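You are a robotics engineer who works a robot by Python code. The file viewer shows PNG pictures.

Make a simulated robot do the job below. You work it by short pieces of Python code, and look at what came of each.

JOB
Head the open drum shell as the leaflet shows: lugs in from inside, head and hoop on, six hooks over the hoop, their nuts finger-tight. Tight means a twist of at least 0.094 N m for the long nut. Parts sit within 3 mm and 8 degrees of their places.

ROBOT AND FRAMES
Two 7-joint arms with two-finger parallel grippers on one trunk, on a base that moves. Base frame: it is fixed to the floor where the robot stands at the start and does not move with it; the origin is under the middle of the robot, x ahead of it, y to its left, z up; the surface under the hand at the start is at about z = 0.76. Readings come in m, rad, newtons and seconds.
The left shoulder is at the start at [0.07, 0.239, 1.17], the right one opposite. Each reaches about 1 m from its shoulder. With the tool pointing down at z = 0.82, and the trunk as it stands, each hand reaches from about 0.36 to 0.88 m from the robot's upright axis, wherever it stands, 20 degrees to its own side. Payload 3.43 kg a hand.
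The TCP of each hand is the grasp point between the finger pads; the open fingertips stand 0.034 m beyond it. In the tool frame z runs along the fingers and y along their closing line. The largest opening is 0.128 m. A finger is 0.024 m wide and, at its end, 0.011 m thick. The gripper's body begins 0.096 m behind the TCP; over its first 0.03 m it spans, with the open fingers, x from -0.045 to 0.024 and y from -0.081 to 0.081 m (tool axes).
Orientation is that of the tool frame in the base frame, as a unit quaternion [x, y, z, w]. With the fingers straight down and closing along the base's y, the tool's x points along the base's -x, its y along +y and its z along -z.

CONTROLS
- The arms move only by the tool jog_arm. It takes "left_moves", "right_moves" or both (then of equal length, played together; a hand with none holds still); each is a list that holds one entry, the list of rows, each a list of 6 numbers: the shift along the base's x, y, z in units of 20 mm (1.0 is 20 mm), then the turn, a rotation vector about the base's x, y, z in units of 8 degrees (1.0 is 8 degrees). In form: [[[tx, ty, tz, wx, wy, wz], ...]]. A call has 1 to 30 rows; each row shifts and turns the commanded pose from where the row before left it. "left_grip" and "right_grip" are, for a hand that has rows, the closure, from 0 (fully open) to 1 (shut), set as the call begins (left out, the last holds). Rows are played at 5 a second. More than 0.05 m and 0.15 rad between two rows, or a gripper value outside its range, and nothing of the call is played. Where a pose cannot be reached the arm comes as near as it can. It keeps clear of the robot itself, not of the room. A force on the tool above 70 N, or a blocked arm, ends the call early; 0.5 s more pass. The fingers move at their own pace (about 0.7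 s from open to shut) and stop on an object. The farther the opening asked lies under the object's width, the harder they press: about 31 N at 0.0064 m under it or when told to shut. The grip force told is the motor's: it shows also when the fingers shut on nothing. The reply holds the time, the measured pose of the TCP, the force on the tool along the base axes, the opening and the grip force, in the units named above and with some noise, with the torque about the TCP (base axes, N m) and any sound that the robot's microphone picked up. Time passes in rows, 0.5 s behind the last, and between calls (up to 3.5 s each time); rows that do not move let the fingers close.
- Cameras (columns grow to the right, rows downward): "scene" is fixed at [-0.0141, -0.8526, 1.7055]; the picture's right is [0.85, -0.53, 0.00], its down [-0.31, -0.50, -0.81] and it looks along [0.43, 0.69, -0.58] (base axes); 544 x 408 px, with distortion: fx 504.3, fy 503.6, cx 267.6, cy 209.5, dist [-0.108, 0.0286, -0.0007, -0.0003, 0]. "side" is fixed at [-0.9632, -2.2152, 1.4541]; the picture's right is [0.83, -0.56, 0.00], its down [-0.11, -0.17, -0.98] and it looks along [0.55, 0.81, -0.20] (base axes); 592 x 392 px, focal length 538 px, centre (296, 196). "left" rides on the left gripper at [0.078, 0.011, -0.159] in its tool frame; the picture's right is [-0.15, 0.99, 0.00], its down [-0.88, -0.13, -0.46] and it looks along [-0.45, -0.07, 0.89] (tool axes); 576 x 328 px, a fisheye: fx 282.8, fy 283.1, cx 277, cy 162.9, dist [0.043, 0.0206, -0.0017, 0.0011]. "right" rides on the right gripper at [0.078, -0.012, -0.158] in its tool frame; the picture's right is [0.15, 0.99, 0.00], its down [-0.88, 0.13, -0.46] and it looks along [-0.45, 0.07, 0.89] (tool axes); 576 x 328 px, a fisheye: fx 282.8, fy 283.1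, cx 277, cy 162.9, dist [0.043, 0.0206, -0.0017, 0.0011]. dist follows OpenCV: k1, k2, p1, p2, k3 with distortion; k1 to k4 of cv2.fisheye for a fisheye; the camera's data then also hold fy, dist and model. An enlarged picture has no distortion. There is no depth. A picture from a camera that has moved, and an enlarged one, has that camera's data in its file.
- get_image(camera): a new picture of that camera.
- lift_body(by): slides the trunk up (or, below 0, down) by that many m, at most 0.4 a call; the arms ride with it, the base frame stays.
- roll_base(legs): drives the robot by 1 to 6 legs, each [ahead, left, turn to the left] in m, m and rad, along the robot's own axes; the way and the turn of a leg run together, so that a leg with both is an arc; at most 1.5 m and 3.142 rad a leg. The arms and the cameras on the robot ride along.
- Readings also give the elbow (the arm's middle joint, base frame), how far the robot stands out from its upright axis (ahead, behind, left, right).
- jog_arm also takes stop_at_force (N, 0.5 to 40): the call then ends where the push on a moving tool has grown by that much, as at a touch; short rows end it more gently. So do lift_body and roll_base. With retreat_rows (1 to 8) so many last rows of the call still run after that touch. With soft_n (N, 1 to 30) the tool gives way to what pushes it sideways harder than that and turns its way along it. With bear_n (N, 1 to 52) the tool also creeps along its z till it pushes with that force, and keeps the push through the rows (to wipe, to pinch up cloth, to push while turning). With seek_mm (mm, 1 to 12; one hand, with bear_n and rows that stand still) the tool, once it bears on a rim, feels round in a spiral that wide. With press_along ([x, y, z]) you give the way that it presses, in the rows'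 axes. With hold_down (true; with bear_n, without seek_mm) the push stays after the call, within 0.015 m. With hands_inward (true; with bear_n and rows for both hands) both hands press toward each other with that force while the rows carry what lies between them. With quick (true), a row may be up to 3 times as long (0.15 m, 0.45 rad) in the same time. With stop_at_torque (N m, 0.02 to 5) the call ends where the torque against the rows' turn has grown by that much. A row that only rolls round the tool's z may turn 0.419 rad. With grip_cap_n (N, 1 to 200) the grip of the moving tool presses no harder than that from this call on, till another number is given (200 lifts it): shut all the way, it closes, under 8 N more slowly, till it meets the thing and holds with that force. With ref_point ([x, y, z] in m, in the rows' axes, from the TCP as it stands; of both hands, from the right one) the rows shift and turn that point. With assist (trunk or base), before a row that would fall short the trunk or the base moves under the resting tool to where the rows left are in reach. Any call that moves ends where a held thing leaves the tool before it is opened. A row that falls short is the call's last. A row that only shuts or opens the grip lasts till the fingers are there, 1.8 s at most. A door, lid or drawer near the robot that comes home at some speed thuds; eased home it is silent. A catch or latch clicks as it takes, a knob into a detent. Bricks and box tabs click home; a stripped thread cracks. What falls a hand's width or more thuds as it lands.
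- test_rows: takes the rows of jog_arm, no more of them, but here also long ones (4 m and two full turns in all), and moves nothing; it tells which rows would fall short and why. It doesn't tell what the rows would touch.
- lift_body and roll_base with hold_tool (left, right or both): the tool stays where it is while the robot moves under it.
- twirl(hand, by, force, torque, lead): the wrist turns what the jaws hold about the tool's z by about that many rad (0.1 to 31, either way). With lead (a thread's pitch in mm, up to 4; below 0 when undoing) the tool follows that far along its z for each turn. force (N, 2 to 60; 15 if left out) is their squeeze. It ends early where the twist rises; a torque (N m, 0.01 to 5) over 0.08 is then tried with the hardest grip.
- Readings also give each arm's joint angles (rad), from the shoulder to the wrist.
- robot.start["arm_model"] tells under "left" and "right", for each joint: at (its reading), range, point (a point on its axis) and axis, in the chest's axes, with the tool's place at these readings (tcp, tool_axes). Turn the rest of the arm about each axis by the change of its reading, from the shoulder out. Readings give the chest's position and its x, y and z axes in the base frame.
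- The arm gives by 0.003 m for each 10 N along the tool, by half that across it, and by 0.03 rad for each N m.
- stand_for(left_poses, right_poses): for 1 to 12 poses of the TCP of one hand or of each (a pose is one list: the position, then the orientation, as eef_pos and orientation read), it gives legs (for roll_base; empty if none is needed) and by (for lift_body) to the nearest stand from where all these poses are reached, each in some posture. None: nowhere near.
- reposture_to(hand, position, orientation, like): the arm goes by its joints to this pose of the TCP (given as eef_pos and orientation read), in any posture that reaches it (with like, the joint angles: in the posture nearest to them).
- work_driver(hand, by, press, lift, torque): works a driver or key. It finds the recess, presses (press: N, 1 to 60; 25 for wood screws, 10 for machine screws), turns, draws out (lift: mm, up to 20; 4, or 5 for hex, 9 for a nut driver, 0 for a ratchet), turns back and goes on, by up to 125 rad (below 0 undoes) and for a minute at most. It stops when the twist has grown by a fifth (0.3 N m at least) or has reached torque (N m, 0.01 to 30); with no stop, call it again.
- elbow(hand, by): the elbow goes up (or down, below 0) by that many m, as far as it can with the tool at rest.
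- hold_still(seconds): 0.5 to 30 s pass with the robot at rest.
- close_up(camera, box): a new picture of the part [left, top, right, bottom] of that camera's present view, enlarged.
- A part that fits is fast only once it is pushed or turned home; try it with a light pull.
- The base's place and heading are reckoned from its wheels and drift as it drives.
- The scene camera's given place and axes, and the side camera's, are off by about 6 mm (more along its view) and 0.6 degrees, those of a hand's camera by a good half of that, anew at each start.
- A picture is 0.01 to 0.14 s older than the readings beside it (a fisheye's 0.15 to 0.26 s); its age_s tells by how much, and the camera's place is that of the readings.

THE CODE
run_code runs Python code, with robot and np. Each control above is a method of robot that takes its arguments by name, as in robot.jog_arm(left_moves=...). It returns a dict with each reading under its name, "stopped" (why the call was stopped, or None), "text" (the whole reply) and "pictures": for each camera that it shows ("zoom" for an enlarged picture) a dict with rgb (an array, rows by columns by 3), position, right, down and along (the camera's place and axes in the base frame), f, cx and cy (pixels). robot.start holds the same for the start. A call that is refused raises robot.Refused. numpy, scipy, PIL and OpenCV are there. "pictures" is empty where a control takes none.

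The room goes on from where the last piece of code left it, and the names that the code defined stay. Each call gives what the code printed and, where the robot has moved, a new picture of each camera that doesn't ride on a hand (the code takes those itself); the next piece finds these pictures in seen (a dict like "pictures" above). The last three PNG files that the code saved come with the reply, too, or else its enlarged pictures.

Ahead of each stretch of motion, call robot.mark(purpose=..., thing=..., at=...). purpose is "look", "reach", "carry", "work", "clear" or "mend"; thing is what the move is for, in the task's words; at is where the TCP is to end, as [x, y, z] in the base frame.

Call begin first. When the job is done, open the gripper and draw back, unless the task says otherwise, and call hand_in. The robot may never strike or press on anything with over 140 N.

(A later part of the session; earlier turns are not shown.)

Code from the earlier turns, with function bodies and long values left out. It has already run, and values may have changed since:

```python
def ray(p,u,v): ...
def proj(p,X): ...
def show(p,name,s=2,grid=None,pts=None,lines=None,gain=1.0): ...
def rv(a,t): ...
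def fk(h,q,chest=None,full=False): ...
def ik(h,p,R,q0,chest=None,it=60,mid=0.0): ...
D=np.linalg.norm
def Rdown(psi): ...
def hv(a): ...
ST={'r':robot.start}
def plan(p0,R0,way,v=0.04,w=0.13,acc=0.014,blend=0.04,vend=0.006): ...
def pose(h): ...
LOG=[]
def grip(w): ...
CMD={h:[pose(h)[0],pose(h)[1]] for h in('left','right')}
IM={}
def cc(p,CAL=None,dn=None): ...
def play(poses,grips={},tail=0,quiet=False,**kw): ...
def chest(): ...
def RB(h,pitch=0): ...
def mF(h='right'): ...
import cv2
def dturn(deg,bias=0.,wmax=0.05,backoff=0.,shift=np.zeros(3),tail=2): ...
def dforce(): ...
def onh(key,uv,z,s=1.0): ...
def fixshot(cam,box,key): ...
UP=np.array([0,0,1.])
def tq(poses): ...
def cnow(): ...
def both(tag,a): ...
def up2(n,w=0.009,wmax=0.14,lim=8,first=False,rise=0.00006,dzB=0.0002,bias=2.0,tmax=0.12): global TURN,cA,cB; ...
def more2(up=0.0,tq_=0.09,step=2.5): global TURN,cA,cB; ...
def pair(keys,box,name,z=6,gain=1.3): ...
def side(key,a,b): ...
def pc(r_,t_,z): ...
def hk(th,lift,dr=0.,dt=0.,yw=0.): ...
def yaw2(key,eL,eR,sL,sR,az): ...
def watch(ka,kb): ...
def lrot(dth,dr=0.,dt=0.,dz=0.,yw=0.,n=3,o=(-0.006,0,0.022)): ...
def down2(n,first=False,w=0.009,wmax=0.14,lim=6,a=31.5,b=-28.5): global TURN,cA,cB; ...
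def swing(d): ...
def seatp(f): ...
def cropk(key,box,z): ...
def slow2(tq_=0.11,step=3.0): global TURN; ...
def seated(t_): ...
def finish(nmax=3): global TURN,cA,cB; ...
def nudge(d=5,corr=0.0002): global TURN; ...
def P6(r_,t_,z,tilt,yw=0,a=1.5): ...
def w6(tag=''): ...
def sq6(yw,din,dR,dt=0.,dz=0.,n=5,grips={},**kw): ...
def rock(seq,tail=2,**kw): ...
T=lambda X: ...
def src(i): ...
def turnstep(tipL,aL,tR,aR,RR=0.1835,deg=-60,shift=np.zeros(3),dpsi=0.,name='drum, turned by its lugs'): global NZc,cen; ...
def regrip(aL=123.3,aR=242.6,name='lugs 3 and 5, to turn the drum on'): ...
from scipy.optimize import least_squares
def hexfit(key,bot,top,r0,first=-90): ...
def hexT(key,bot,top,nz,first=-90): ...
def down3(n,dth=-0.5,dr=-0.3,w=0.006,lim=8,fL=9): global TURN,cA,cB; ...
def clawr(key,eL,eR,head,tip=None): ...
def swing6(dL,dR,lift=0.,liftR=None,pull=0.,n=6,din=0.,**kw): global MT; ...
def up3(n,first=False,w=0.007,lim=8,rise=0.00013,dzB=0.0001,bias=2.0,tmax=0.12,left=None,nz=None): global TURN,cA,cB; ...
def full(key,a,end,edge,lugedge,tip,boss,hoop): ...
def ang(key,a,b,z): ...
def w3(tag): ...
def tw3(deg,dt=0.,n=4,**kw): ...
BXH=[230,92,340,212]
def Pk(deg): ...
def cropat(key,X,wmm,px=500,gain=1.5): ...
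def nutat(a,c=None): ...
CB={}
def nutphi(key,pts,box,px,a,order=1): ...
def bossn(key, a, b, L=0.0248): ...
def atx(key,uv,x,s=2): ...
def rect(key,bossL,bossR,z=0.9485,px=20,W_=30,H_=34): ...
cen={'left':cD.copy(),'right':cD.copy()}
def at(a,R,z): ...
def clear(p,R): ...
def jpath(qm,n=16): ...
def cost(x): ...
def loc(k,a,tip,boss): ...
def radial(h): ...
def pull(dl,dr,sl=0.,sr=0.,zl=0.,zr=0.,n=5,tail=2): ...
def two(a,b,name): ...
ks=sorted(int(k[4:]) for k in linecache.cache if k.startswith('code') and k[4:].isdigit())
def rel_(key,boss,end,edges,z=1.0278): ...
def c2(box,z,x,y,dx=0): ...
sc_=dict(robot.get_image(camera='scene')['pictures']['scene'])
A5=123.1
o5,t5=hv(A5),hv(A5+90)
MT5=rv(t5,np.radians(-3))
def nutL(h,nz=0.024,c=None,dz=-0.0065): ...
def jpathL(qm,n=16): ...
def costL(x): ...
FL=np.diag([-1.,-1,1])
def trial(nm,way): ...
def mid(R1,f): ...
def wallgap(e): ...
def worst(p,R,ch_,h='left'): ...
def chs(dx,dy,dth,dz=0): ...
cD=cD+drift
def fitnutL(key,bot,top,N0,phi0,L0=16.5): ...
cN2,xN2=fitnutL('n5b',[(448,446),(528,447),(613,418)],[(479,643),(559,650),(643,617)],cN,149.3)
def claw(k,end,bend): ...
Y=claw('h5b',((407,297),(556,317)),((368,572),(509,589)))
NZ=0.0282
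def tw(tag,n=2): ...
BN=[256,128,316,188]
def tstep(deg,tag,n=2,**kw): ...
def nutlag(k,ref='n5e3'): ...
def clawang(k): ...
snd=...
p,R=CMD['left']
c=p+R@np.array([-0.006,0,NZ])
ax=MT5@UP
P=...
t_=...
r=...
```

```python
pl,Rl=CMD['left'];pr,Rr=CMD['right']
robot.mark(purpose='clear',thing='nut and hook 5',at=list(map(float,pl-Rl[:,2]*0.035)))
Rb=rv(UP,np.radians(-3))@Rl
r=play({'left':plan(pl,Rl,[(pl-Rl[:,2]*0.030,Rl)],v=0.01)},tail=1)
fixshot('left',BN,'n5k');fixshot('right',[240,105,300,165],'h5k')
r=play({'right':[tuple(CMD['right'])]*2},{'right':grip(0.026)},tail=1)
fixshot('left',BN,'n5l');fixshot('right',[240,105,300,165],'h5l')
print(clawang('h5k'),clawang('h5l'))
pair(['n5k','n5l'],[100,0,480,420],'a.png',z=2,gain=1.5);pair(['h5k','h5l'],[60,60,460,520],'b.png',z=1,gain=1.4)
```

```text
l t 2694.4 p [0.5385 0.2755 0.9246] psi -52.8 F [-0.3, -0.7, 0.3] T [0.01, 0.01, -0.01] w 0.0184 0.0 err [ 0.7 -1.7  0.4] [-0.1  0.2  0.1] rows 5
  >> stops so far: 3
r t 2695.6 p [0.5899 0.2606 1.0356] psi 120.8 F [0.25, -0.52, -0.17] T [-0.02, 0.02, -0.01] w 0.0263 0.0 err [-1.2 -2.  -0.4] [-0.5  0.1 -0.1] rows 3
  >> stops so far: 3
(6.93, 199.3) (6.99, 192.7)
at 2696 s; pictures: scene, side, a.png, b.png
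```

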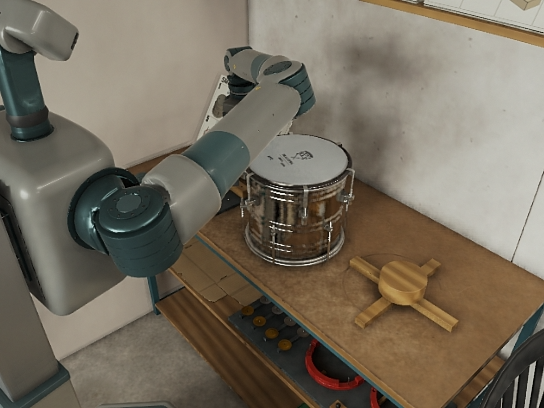

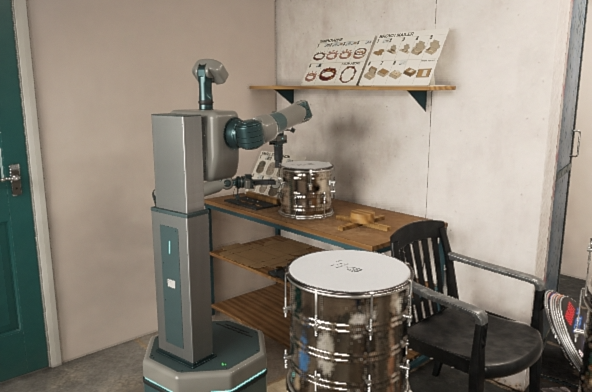

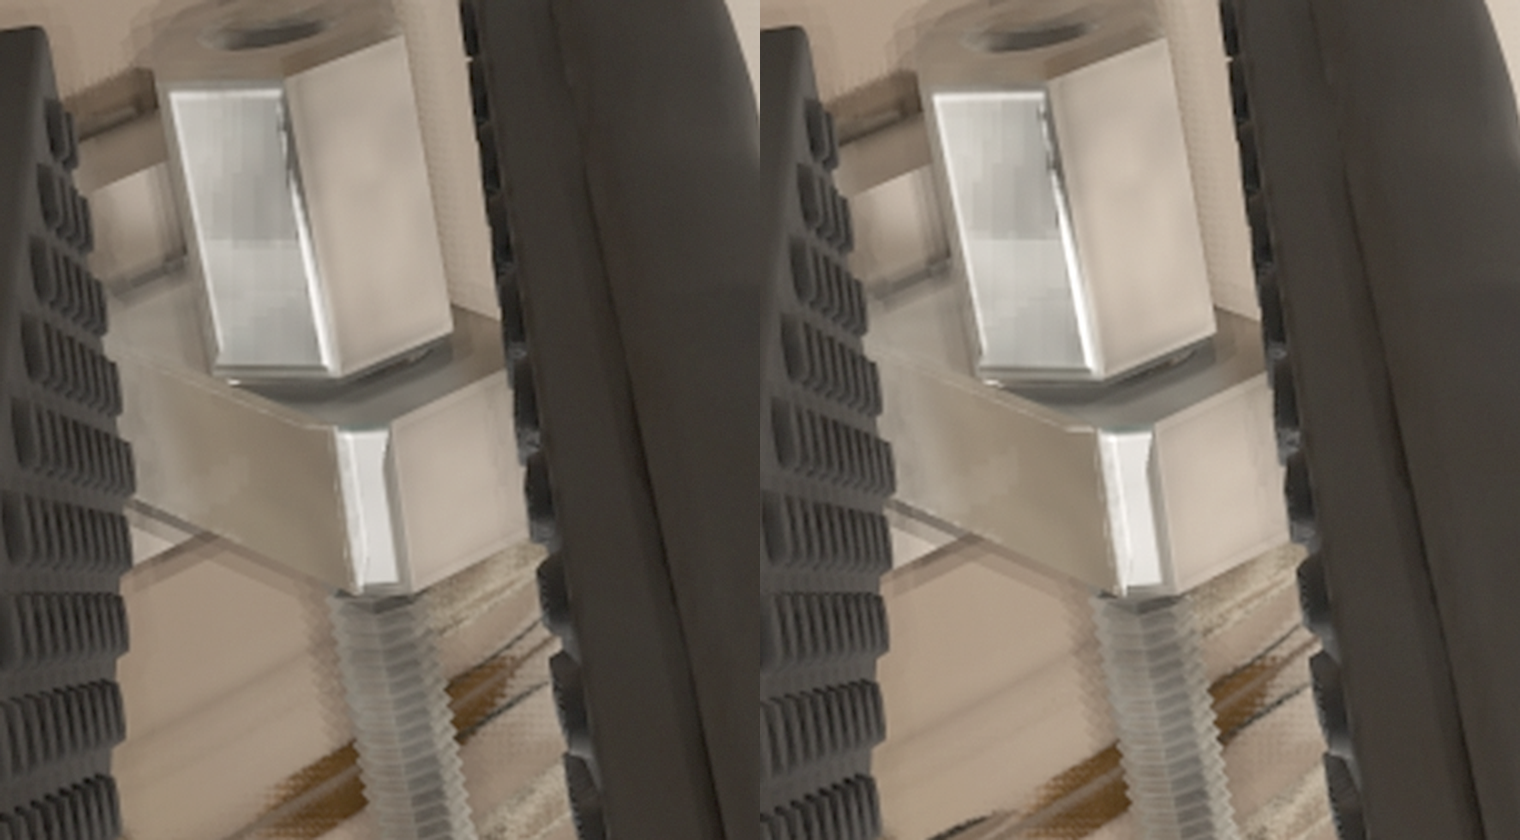

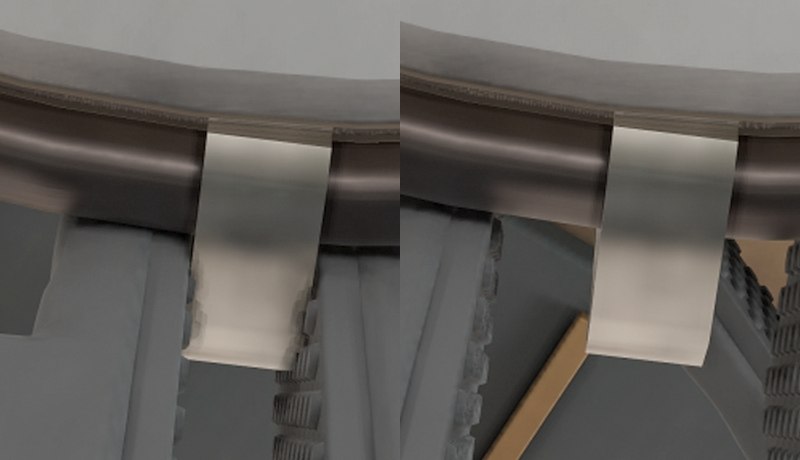

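```python
cN3,xN3=fitnutL('n5l',[(362,86),(488,82),(605,40)],[(420,374),(543,378),(655,333)],cN2,159)
print('at the stop: corner az about %.1f'%(180-18.5-2.1))
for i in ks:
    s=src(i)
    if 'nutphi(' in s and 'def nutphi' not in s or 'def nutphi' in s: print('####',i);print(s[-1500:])
```

```text
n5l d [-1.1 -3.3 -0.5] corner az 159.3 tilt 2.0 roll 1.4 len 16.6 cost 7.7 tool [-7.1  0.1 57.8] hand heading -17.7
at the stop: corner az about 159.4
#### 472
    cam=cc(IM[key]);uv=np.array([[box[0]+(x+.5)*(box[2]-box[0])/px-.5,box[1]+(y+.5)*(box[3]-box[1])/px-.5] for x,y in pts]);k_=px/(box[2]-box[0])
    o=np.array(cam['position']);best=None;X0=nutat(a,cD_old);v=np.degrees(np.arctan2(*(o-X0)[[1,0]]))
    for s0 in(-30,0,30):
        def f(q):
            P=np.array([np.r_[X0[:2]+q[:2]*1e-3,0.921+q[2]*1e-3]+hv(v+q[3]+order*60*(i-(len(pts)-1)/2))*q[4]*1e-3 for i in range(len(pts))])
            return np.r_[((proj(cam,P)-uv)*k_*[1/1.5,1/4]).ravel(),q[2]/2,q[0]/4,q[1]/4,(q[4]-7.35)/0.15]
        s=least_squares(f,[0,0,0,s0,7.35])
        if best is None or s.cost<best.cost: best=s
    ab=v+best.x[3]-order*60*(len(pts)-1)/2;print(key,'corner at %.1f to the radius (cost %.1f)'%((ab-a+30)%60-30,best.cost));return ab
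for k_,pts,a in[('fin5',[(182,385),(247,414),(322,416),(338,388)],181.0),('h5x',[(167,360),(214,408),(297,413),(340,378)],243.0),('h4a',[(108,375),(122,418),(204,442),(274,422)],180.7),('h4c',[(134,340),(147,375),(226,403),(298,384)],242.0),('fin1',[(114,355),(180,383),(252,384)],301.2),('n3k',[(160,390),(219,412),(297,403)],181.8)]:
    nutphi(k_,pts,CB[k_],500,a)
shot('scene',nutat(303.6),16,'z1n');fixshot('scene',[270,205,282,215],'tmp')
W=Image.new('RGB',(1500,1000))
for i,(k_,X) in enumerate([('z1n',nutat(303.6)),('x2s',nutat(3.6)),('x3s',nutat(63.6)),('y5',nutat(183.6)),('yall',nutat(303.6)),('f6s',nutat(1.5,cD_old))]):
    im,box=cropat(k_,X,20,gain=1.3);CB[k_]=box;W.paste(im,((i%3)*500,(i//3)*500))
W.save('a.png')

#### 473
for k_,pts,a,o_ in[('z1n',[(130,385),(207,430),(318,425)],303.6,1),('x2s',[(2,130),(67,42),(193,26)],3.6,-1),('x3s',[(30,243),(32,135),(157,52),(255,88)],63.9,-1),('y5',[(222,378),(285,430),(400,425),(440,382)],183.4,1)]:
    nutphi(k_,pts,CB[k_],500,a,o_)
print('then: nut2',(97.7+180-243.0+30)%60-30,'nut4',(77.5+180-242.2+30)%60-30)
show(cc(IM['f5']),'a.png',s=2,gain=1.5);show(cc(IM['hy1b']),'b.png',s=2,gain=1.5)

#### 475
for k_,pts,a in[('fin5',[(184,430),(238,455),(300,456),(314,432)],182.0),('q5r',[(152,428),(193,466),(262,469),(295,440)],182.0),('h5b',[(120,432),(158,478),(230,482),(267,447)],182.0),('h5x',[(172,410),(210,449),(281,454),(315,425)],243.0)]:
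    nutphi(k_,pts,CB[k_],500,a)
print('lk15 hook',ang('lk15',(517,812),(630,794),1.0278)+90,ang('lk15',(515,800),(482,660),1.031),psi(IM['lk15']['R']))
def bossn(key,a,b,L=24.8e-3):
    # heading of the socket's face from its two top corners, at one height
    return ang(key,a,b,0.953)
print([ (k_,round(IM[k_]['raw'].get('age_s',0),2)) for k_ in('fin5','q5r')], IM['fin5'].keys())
at 2696 s; pictures: none, as the robot has not moved
```

```python
for i in range(979,992):
    e=LOG[i];s=''
    for h in('left','right'):
        p=np.array(e[h+'_eef_pos']);a=np.degrees(np.arctan2(*(p-cD)[[1,0]]));F=np.array(e.get(h+'_mean force',e[h+'_ft_force']))
        s+=' | %s az %.0f z %.3f w %.4f out %.1f ccw %.1f z %.1f Tz %.2f'%(h[0],a%360,p[2],e[h+'_gripper_width'],F@hv(a),F@hv(a+90),F[2],e[h+'_ft_torque'][2])
    print(i,e['clock'],s)
for k_,pts,a,o_ in[('x3s',[(30,243),(32,135),(157,52),(255,88)],63.9,-1),('y5',[(222,378),(285,430),(400,425),(440,382)],183.4,1),('z1n',[(130,385),(207,430),(318,425)],303.6,1),('x2s',[(2,130),(67,42),(193,26)],3.6,-1)]:
    nutphi(k_,pts,CB[k_],500,a,o_)
for k_,pts,a in[('h5x',[(167,360),(214,408),(297,413),(340,378)],243.0),('h4a',[(108,375),(122,418),(204,442),(274,422)],180.7),('h4c',[(134,340),(147,375),(226,403),(298,384)],242.0),('fin1',[(114,355),(180,383),(252,384)],301.2),('n3k',[(160,390),(219,412),(297,403)],181.8)]:
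    nutphi(k_,pts,CB[k_],500,a)
```

```text
979 2571.0  | l az 62 z 0.969 w 0.0193 out -0.2 ccw 0.4 z -0.6 Tz 0.03 | r az 244 z 0.942 w 0.0258 out 0.7 ccw -0.2 z -0.4 Tz 0.00
980 2571.8  | l az 62 z 0.969 w 0.0134 out 0.2 ccw -0.5 z 0.2 Tz 0.01 | r az 244 z 0.942 w 0.0258 out -0.2 ccw -0.0 z 0.1 Tz 0.02
981 2573.3  | l az 62 z 0.970 w 0.0134 out 0.5 ccw -2.7 z 0.5 Tz -0.13 | r az 244 z 0.942 w 0.0258 out 0.0 ccw 0.2 z 0.1 Tz 0.01
982 2575.6  | l az 61 z 1.035 w 0.0213 out 0.0 ccw -0.3 z 0.2 Tz -0.01 | r az 244 z 0.942 w 0.0258 out -0.0 ccw 0.0 z 0.2 Tz -0.01
983 2576.8  | l az 61 z 1.035 w 0.0092 out 1.2 ccw -5.3 z -0.1 Tz -0.17 | r az 244 z 0.942 w 0.0258 out -1.5 ccw -0.6 z 0.2 Tz 0.01
984 2578.3  | l az 62 z 1.034 w 0.0095 out 0.4 ccw -5.2 z 0.1 Tz -0.21 | r az 244 z 0.942 w 0.0258 out -0.4 ccw 0.5 z -0.1 Tz 0.01
985 2579.4  | l az 62 z 1.034 w 0.0095 out -0.1 ccw -3.6 z 0.5 Tz -0.24 | r az 244 z 0.942 w 0.0258 out 0.2 ccw -0.3 z 0.0 Tz 0.00
986 2581.1  | l az 62 z 1.034 w 0.0262 out -0.8 ccw 0.6 z -0.6 Tz 0.02 | r az 244 z 0.942 w 0.0258 out -0.6 ccw -0.4 z -0.2 Tz -0.02
987 2583.9  | l az 124 z 1.081 w 0.0321 out -0.2 ccw 0.5 z 0.3 Tz -0.03 | r az 245 z 0.954 w 0.0258 out 0.2 ccw -0.1 z -0.1 Tz -0.01
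988 2585.6  | l az 124 z 0.974 w 0.0261 out -0.5 ccw -0.2 z -0.5 Tz 0.03 | r az 245 z 0.955 w 0.0216 out -0.5 ccw -0.4 z 0.3 Tz -0.01
989 2586.9  | l az 124 z 0.974 w 0.0132 out -0.1 ccw -1.5 z 0.1 Tz 0.03 | r az 245 z 0.955 w 0.0134 out -0.2 ccw -0.2 z 1.7 Tz 0.03
990 2592.8  | l az 62 z 0.972 w 0.0131 out 1.9 ccw 2.9 z 3.2 Tz -0.10 | r az 183 z 0.956 w 0.0134 out -3.5 ccw 2.8 z -0.0 Tz -0.19
991 2598.9  | l az 61 z 1.085 w 0.0364 out -0.9 ccw -0.4 z 0.2 Tz -0.02 | r az 183 z 0.958 w 0.0361 out -0.2 ccw 0.0 z -0.1 Tz -0.01
x3s corner at -0.0 to the radius (cost 23.1)
y5 corner at -28.1 to the radius (cost 13.2)
z1n corner at -29.0 to the radius (cost 1.7)
x2s corner at -29.8 to the radius (cost 12.6)
h5x corner at -28.3 to the radius (cost 45.9)
h4a corner at 11.9 to the radius (cost 2.4)
h4c corner at 10.9 to the radius (cost 2.9)
fin1 corner at -23.4 to the radius (cost 1.3)
n3k corner at 8.2 to the radius (cost 5.0)
at 2696 s; pictures: none, as the robot has not moved
```

```python
cL=(cN2+cN3)/2-o5*0.1585;cL[2]=0
cR=Y[0]-o5*0.1402-t5*0.0018;cR[2]=0
print('centre by left',cL,'by right',cR,'old',cD)
def lugH(c,a,nz,z=0.9505): return (np.r_[(c+hv(a)*(0.1675+nz))[:2],z],RB(a-180)@FL)
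def lugV(c,a,z,R=0.1655): return (np.r_[(c+hv(a)*R)[:2],z],Rdown(a))
pl,Rl=CMD['left'];pr,Rr=CMD['right'];ch=chest();q0l=np.array(ST['r']['left_joint angles']);o_=pose('left')[0]-fk('left',q0l,ch)[0]
A1=243.0
wl=[(np.r_[(cL+hv(129)*0.222)[:2],0.94],RB(-38)@FL,0.03),lugH(cL,A5,0.047)]
wr=[(pr+UP*0.055+o5*0.002,Rr,0.025),(np.r_[(cR+hv(183)*0.09)[:2],1.09],Rdown(182),0.08),lugV(cR,A1,1.078)]
PL=plan(pl,Rl,wl,v=0.025,w=0.09);PR=plan(pr,Rr,wr,v=0.035,w=0.14)
print(len(PL),len(PR),tq({'left':PL,'right':PR}))
arcL=[lugH(cL,A5+a,0.0175) for a in np.arange(0,61,7.5)];arcR=[lugV(cR,A1+a,0.972) for a in np.arange(0,61,7.5)]
print('turn:',tq({'left':[PL[len(PL)//2],PL[-1]]+arcL,'right':[PR[len(PR)//2],PR[-1]]+arcR}))
print('gaps',[round(float(worst(*x,ch)[0]),3) for x in [PL[-1]]+arcL[::4]],'nut at -66',worst(nutL(-66,0.06)[0],nutL(-66)[1]@FL,ch),'clear',min(clear(*x) for x in PL))
```

```text
centre by left [0.6811 0.1245 0.    ] by right [0.6806 0.1245 0.    ] old [0.6799 0.1258 0.    ]
9 19 every row is in reach
turn: every row is in reach
gaps [0.132, 0.145, 0.135, 0.283] nut at -66 (np.float64(0.15443813426550346), np.float64(3.8142244400658425e-05), np.float64(1.2468641988976963)) clear 0.0
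at 2696 s; pictures: scene, side
```

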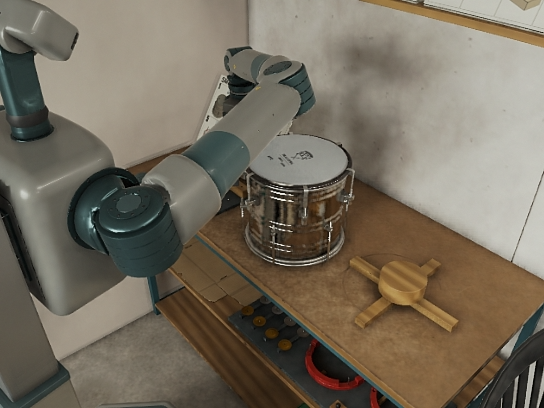

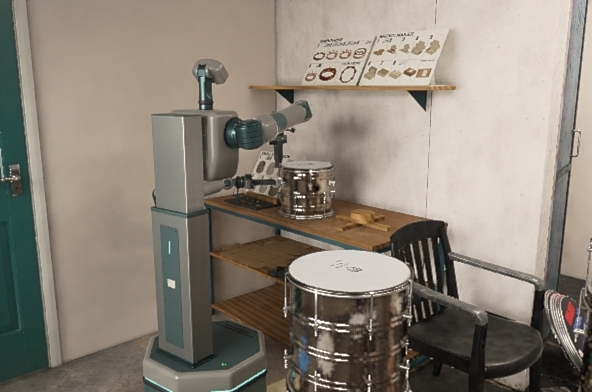

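```python
def bossL(c,a,back=0.): 
    R=RB(a-180)@FL;return (np.r_[(c+hv(a)*0.1700)[:2],0.9425]-R[:,2]*back,R)
def bossR(c,a,back=0.,pit=50):
    R=RB(a-180,pit);return (np.r_[(c+hv(a)*0.1358)[:2],0.9435]-R@np.array([0.0117,0,0.034+back]),R)
wl=[(np.r_[(cL+hv(129)*0.220)[:2],0.936],RB(-38)@FL,0.03),bossL(cL,A5,0.040)]
wr=[(pr+UP*0.055+o5*0.002,Rr,0.025),(np.r_[(cR+hv(183)*0.12)[:2],1.09],Rdown(182),0.06),(np.r_[(cR+hv(232)*0.215)[:2],1.06],RB(50,68),0.04),bossR(cR,A1,0.040)]
PL=plan(pl,Rl,wl,v=0.02,w=0.07);PR=plan(pr,Rr,wr,v=0.04,w=0.15)
t=tq({'left':PL,'right':PR});print(len(PL),len(PR),t)
arcL=[bossL(cL,A5+a) for a in np.arange(0,61,7.5)];arcR=[bossR(cR,A1+a) for a in np.arange(0,61,7.5)]
t2=tq({'left':PL[::3]+[PL[-1]]*(len(PR[::2])-len(PL[::3])+1)+arcL,'right':PR[::2]+[PR[-1]]+arcR});print('turn:',t2)
def tipclear(P,w=0.028): return min(np.hypot(max(0,np.hypot(*(q-cR)[:2])-0.160),max(0,q[2]-1.031)) for p,R in P for q in [p+R@np.array([x,y,z]) for x in(-.012,.012) for y in(-w,w) for z in(0.034,0,-0.05)])
print('tip clear',tipclear(PR[4:-2]))
if t.startswith('every') and t2.startswith('every') and tipclear(PR[4:-2])>0.008:
    robot.mark(purpose='mend',thing='drum, by its sockets, to bring nuts 3 and 4 within reach',at=list(map(float,bossL(cL,A5)[0])))
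    r=play({'left':PL,'right':PR},{'left':grip(0.034),'right':grip(0.034)},tail=2)
    print(r['left_elbow'],r['right_elbow'],r['right_joint angles'])
    fixshot('left',BXH,'b5a');fixshot('right',BXH,'b1a')
    show(cc(IM['b5a']),'a.png',2,gain=1.5);show(cc(IM['b1a']),'b.png',2,gain=1.4)
```

```text
11 20 every row is in reach
turn: every row is in reach
tip clear 0.0079486337801006
at 2696 s; pictures: scene, side
```

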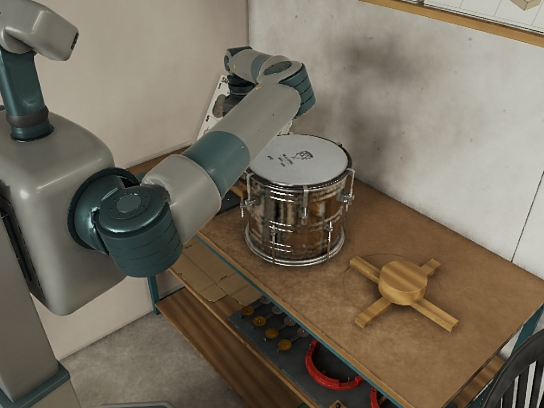

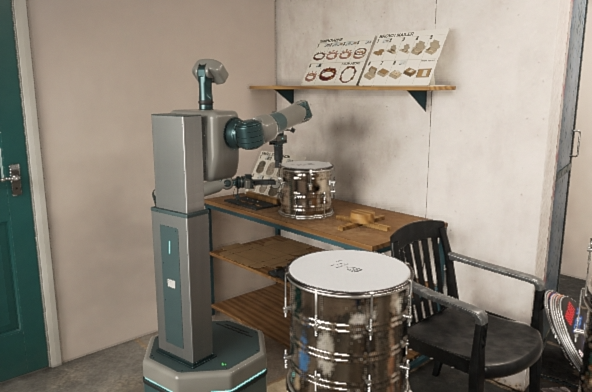

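```python
wr=[(pr+UP*0.055+o5*0.002,Rr,0.025),(np.r_[(cR+hv(183)*0.13)[:2],1.095],Rdown(182),0.06),(np.r_[(cR+hv(232)*0.225)[:2],1.075],RB(50,68),0.04),bossR(cR,A1,0.075)+(0.02,),bossR(cR,A1,0.042)]
PR=plan(pr,Rr,wr,v=0.04,w=0.15);t=tq({'left':PL,'right':PR});print(len(PR),t,[round(float(tipclear([x])),3) for x in PR])
if t.startswith('every') and tipclear(PR[4:-3])>0.012:
    robot.mark(purpose='mend',thing='drum, by its sockets, to bring nuts 3 and 4 within reach',at=list(map(float,bossL(cL,A5)[0])))
    r=play({'left':PL,'right':PR},{'left':grip(0.034),'right':grip(0.034)},tail=2)
    print(r['left_elbow'],r['right_elbow'],r['right_joint angles'])
    fixshot('left',BXH,'b5a');fixshot('right',BXH,'b1a')
    show(cc(IM['b5a']),'a.png',2,gain=1.5);show(cc(IM['b1a']),'b.png',2,gain=1.4)
```

```text
20 every row is in reach [0.0, 0.014, 0.027, 0.027, 0.028, 0.028, 0.029, 0.029, 0.028, 0.026, 0.022, 0.021, 0.021, 0.025, 0.035, 0.036, 0.03, 0.024, 0.012, 0.005]
l t 2701.2 p [0.5675 0.2978 0.9426] psi -14.2 F [0.06, -0.06, 0.13] T [0.01, -0.02, 0.01] w 0.0344 0.0 err [ 1.  -2.6  0.1] [0.1 0.3 0.4] rows 22
r t 2701.2 p [ 0.5922 -0.0504  0.9947] psi -117.2 F [0.11, 0.01, -0.07] T [-0.01, 0.01, -0.02] w 0.0343 0.0 err [-0.5 -2.4  0.5] [ 0.   0.1 -0.1] rows 22
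  >> stops so far: 3
[0.1598, 0.5723, 1.1312] [0.4723, -0.5143, 1.2415] [1.578, 1.042, -1.801, 2.238, -2.1, 0.778, 0.62]
at 2701 s; pictures: scene, side, a.png, b.png
```

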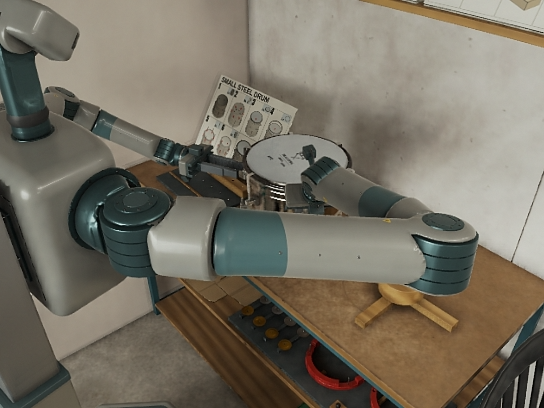

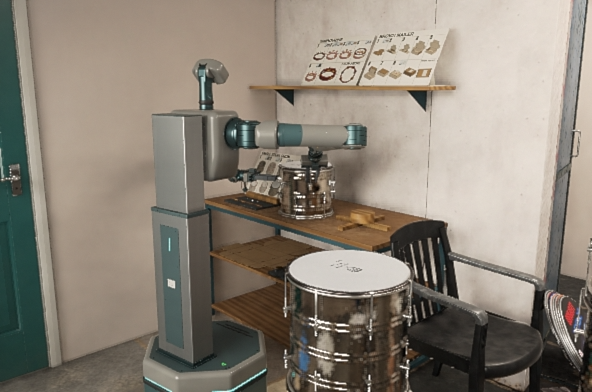

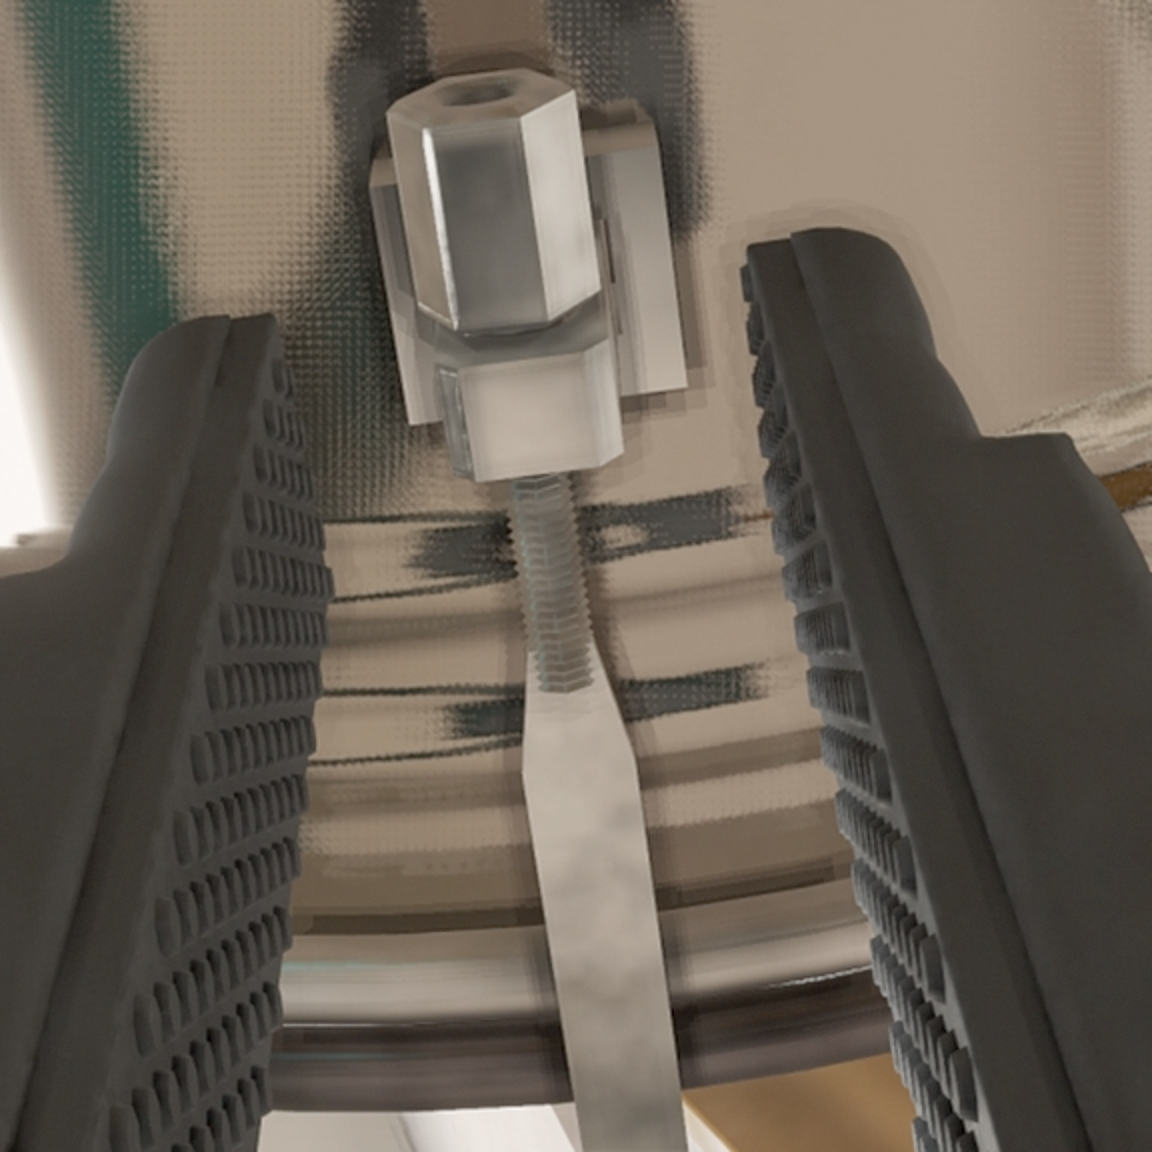

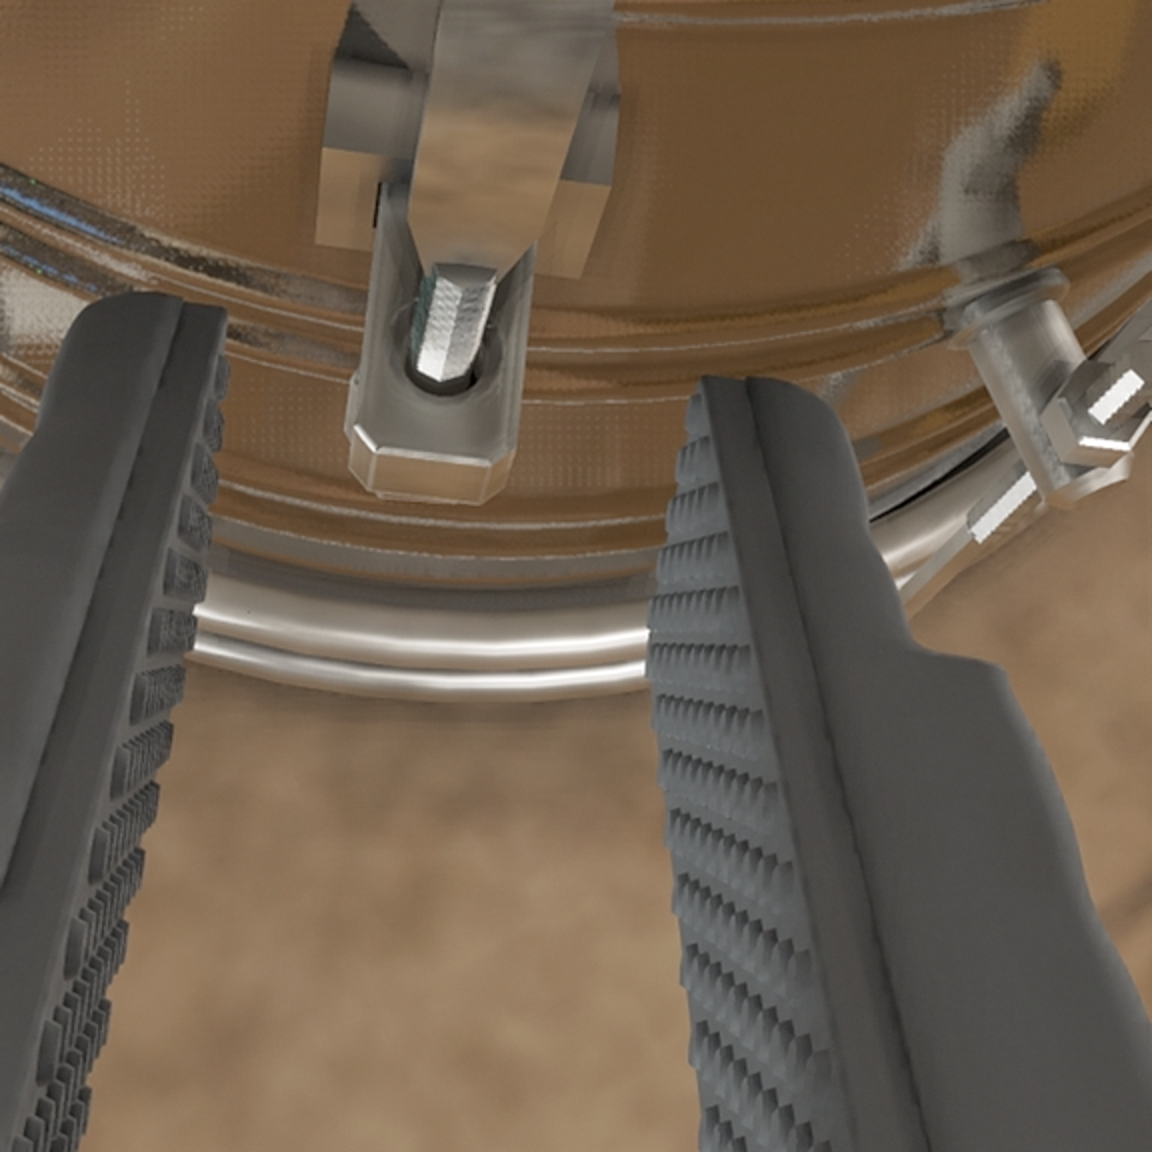

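```python
def fitboss(key,pts,c,a,W=0.0249,H=0.0222,sz=2.0):
    """pts: picture-left top, picture-right top, picture-left bottom, picture-right bottom corners of the socket's face (None to skip)"""
    cam=cc(IM[key]);B0=np.r_[(c+hv(a)*0.1425)[:2],0.953];s_=np.sign(np.array(cam['right'])@hv(a+90))
    def P(q):
        t=hv(a+q[3]+90)*s_*W/2;B=B0+q[:3]*1e-3;return np.array([B-t,B+t,B-t-UP*H,B+t-UP*H])
    ii=[i for i,p in enumerate(pts) if p is not None];uv=np.array([pts[i] for i in ii])
    s=least_squares(lambda q:np.r_[(((proj(cam,P(q)[ii])+.5)*2-.5)-uv).ravel()/2,q[0]/4,q[1]/4,q[2]/sz,q[3]/2],np.zeros(4))
    B=B0+s.x[:3]*1e-3;print(key,'out %.1f tan %.1f z %.1f az %.1f cost %.1f'%((B-B0)@hv(a)*1e3,(B-B0)@hv(a+90)*1e3,s.x[2],a+s.x[3],s.cost));return B,a+s.x[3]
BL,aL=fitboss('b5a',[(408,425),(686,387),(370,186),(660,146)],cL,A5)
BR,aR=fitboss('b1a',[(322,149),(612,186),(315,243),(581,278)],cR,A1)
for uv,u2 in(((333,57),(322,149)),((621,93),(612,186))): print('depth',(onh('b1a',u2,BR[2],2)-onh('b1a',uv,BR[2],2))@hv(aR))
T1=(onh('b1a',(376,452),BR[2]-0.0045,2)+onh('b1a',(492,464),BR[2]-0.0045,2))/2;print('lug 1 stands out %.1f'%((T1-BR)@hv(aR)*1e3))
print(BL-hv(aL)*0.1425,BR-hv(aR)*0.1425)
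cN4,xN4=fitnutL('b5a',[(424,128),(522,119),(576,90)],[(456,331),(549,319),(600,289)],cN3,99)
```

```text
b5a out -0.0 tan -0.1 z 0.6 az 123.6 cost 2.0
b1a out -0.9 tan 0.1 z 1.1 az 243.6 cost 2.1
depth 0.008553444434894203
depth 0.008690478587416488
lug 1 stands out 24.9
[0.6823 0.1252 0.9536] [0.6799 0.1259 0.9541]
b5a d [-0.5  1.2 -0.1] corner az 100.3 tilt 3.4 roll -0.5 len 16.6 cost 3.9 tool [14.  -0.6 47.6] hand heading -56.5
at 2701 s; pictures: none, as the robot has not moved
```

```python
def onbossL(B,a,back=0.):
    R=RB(a-180)@FL;return (B-UP*0.011-hv(a)*0.0063-R[:,2]*(0.034+back),R)
def onbossR(B,a,back=0.,pit=50):
    R=RB(a-180,pit);return (B-UP*0.0095-hv(a)*0.0068-R@np.array([0.0117,0,0.034+back]),R)
def offs(h): return CMD[h][0]-pose(h)[0]
def takeboss(BL,aL,BR,aR,tag):
    global cen
    gl=onbossL(BL+offs('left'),aL);gr=onbossR(BR+offs('right'),aR)
    PL=plan(*CMD['left'],[(gl[0]-gl[1][:,2]*0.026,gl[1],0.004),gl],v=0.012);PR=plan(*CMD['right'],[(gr[0]-gr[1][:,2]*0.026,gr[1],0.004),gr],v=0.012)
    r=play({'left':PL,'right':PR},tail=1,quiet=True,stop_at_force=4);print('in:',r['stopped'],r['left_ft_force'],r['right_ft_force'])
    if r['stopped']: return False
    r=play({'left':[gl]*3,'right':[gr]*3},{'left':1.0,'right':1.0},quiet=True,tail=1)
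    cen={'left':np.r_[(BL+offs('left')-hv(aL)*0.1420)[:2],0],'right':np.r_[(BR+offs('right')-hv(aR)*0.1420)[:2],0]}
    dforce();fixshot('left',BXH,tag+'L');fixshot('right',BXH,tag+'R')
    return all(0.0225<r[h+'_gripper_width']<0.026 and D(mF(h))<8 for h in cen)
def radial(h):
    q=CMD[h][0]-cen[h];q[2]=0;return q/D(q)
ok=takeboss(BL,aL,BR,aR,'b1');print(ok)
if 'b1L' in IM: show(cc(IM['b1L']),'a.png',1.5,gain=1.5);show(cc(IM['b1R']),'b.png',1.5,gain=1.4)
```

```text
in: None [0.3, -0.5, 0.3] [0.6, -0.8, 0.0]
left ang 123.7 F out 0.0 ccw 0.5 z 0.5 T [0.07, -0.1, 0.23] w 0.0246 
right ang 243.1 F out -0.5 ccw 1.0 z 0.0 T [0.06, 0.04, 0.18] w 0.0246 
True
at 2705 s; pictures: scene, side, a.png, b.png
```

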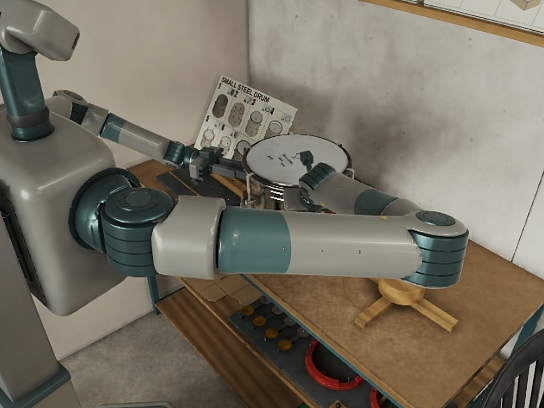

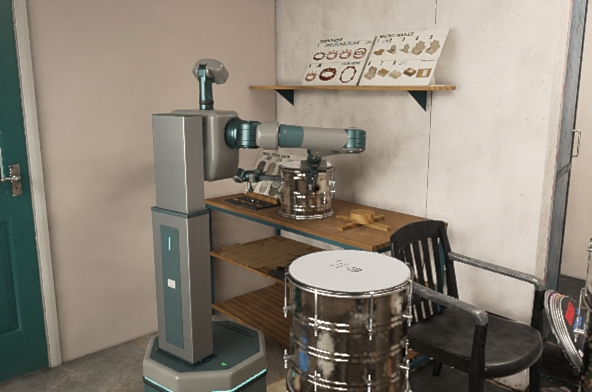

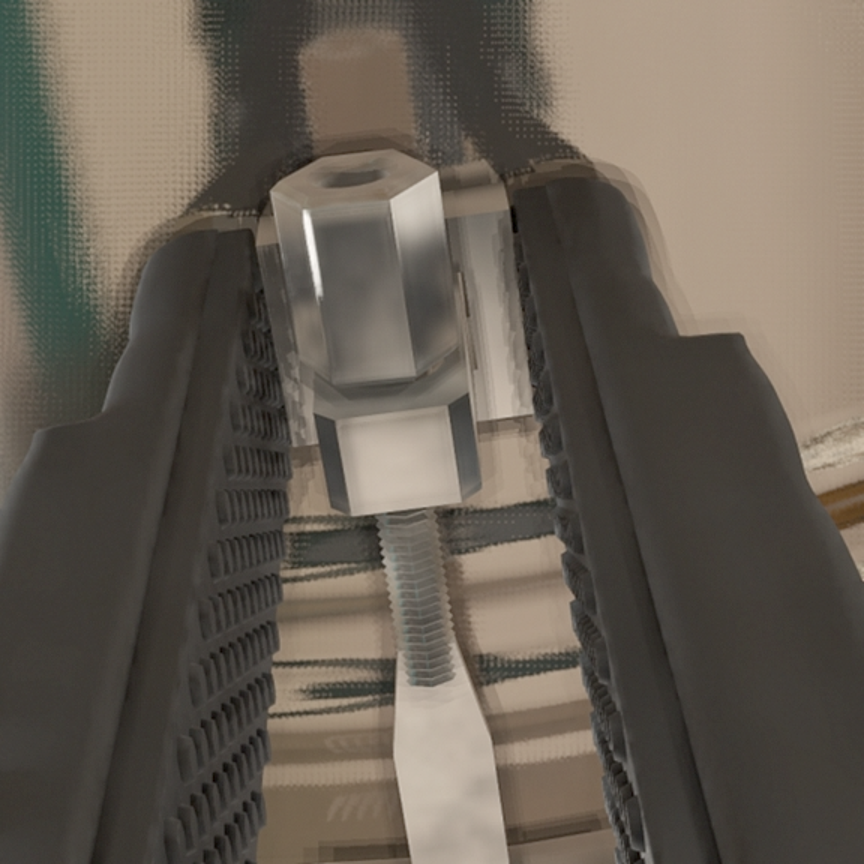

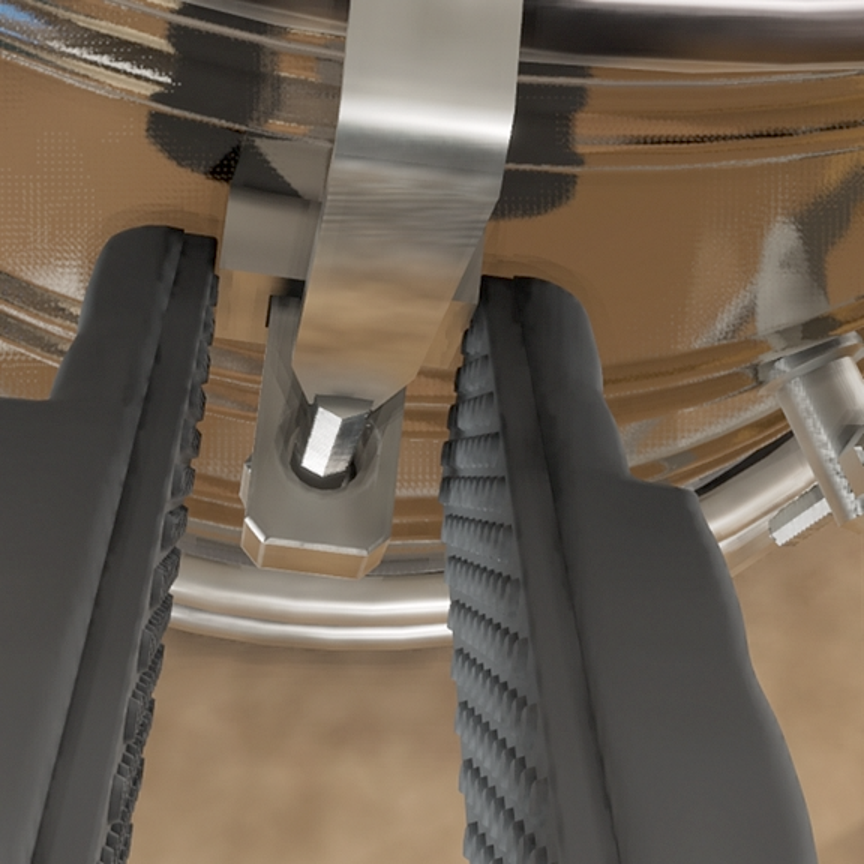

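```python
for uv in((380,194),(519,263)):
    o,d=ray(cc(sc_),*uv);print('back edge of the table',(o+d*(0.761-o[2])/d[2]).round(3))
pe,Re=CMD['right'];M=rv(UP,np.radians(60));pe=cen['right']+M@(pe-cen['right']);Re=M@Re
q=np.array(ST['r']['right_joint angles'])
for a in np.arange(10,61,10):
    M=rv(UP,np.radians(a));q,e=ik('right',cen['right']+M@(CMD['right'][0]-cen['right']),M@CMD['right'][1],q,chest(),mid=0.05)
pts=fk('right',q,chest(),True)[2];print(q.round(2),e,pts[3:].round(3))
o,d=ray(cc(sc_),519,263);xw=(o+d*(0.761-o[2])/d[2])[0]
if pts[:,0].max()<xw-0.10:
    robot.mark(purpose='mend',thing='drum, turned by its sockets',at=list(map(float,pe)))
    r=dturn(60,bias=-0.0006,wmax=0.05,backoff=-0.6);print(r['clock'],r['right_joint angles'],r['left_joint angles'],r['left_elbow'],r['right_elbow'])
    fixshot('left',BXH,'b2L');fixshot('right',BXH,'b2R')
    pair(['b1L','b2L'],[130,60,420,420],'a.png',z=2,gain=1.5);pair(['b1R','b2R'],[90,60,380,420],'b.png',z=2,gain=1.4)
```

```text
back edge of the table [1.056 0.155 0.761]
back edge of the table [ 1.156 -0.33   0.761]
[ 1.41  0.47 -1.5   0.71 -0.97  1.5  -1.66] 1.053245945241429e-05 [[ 0.556 -0.289  1.183]
 [ 0.663 -0.26   1.168]
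 [ 0.856 -0.138  1.143]
 [ 0.836 -0.109  1.101]]
left ang 183.1 F out -0.3 ccw -3.0 z 1.3 T [-0.09, -0.03, 0.13] w 0.025 
right ang 302.5 F out 3.9 ccw -0.9 z 2.6 T [-0.01, 0.0, 0.17] w 0.0246 
2711.1 [1.442, 0.492, -1.599, 0.754, -0.88, 1.463, -1.663] [-0.176, -0.113, -0.485, 2.14, -0.485, -0.466, 0.253] [-0.0442, 0.1269, 0.8257] [0.5528, -0.2947, 1.195]
at 2711 s; pictures: scene, side, a.png, b.png
```

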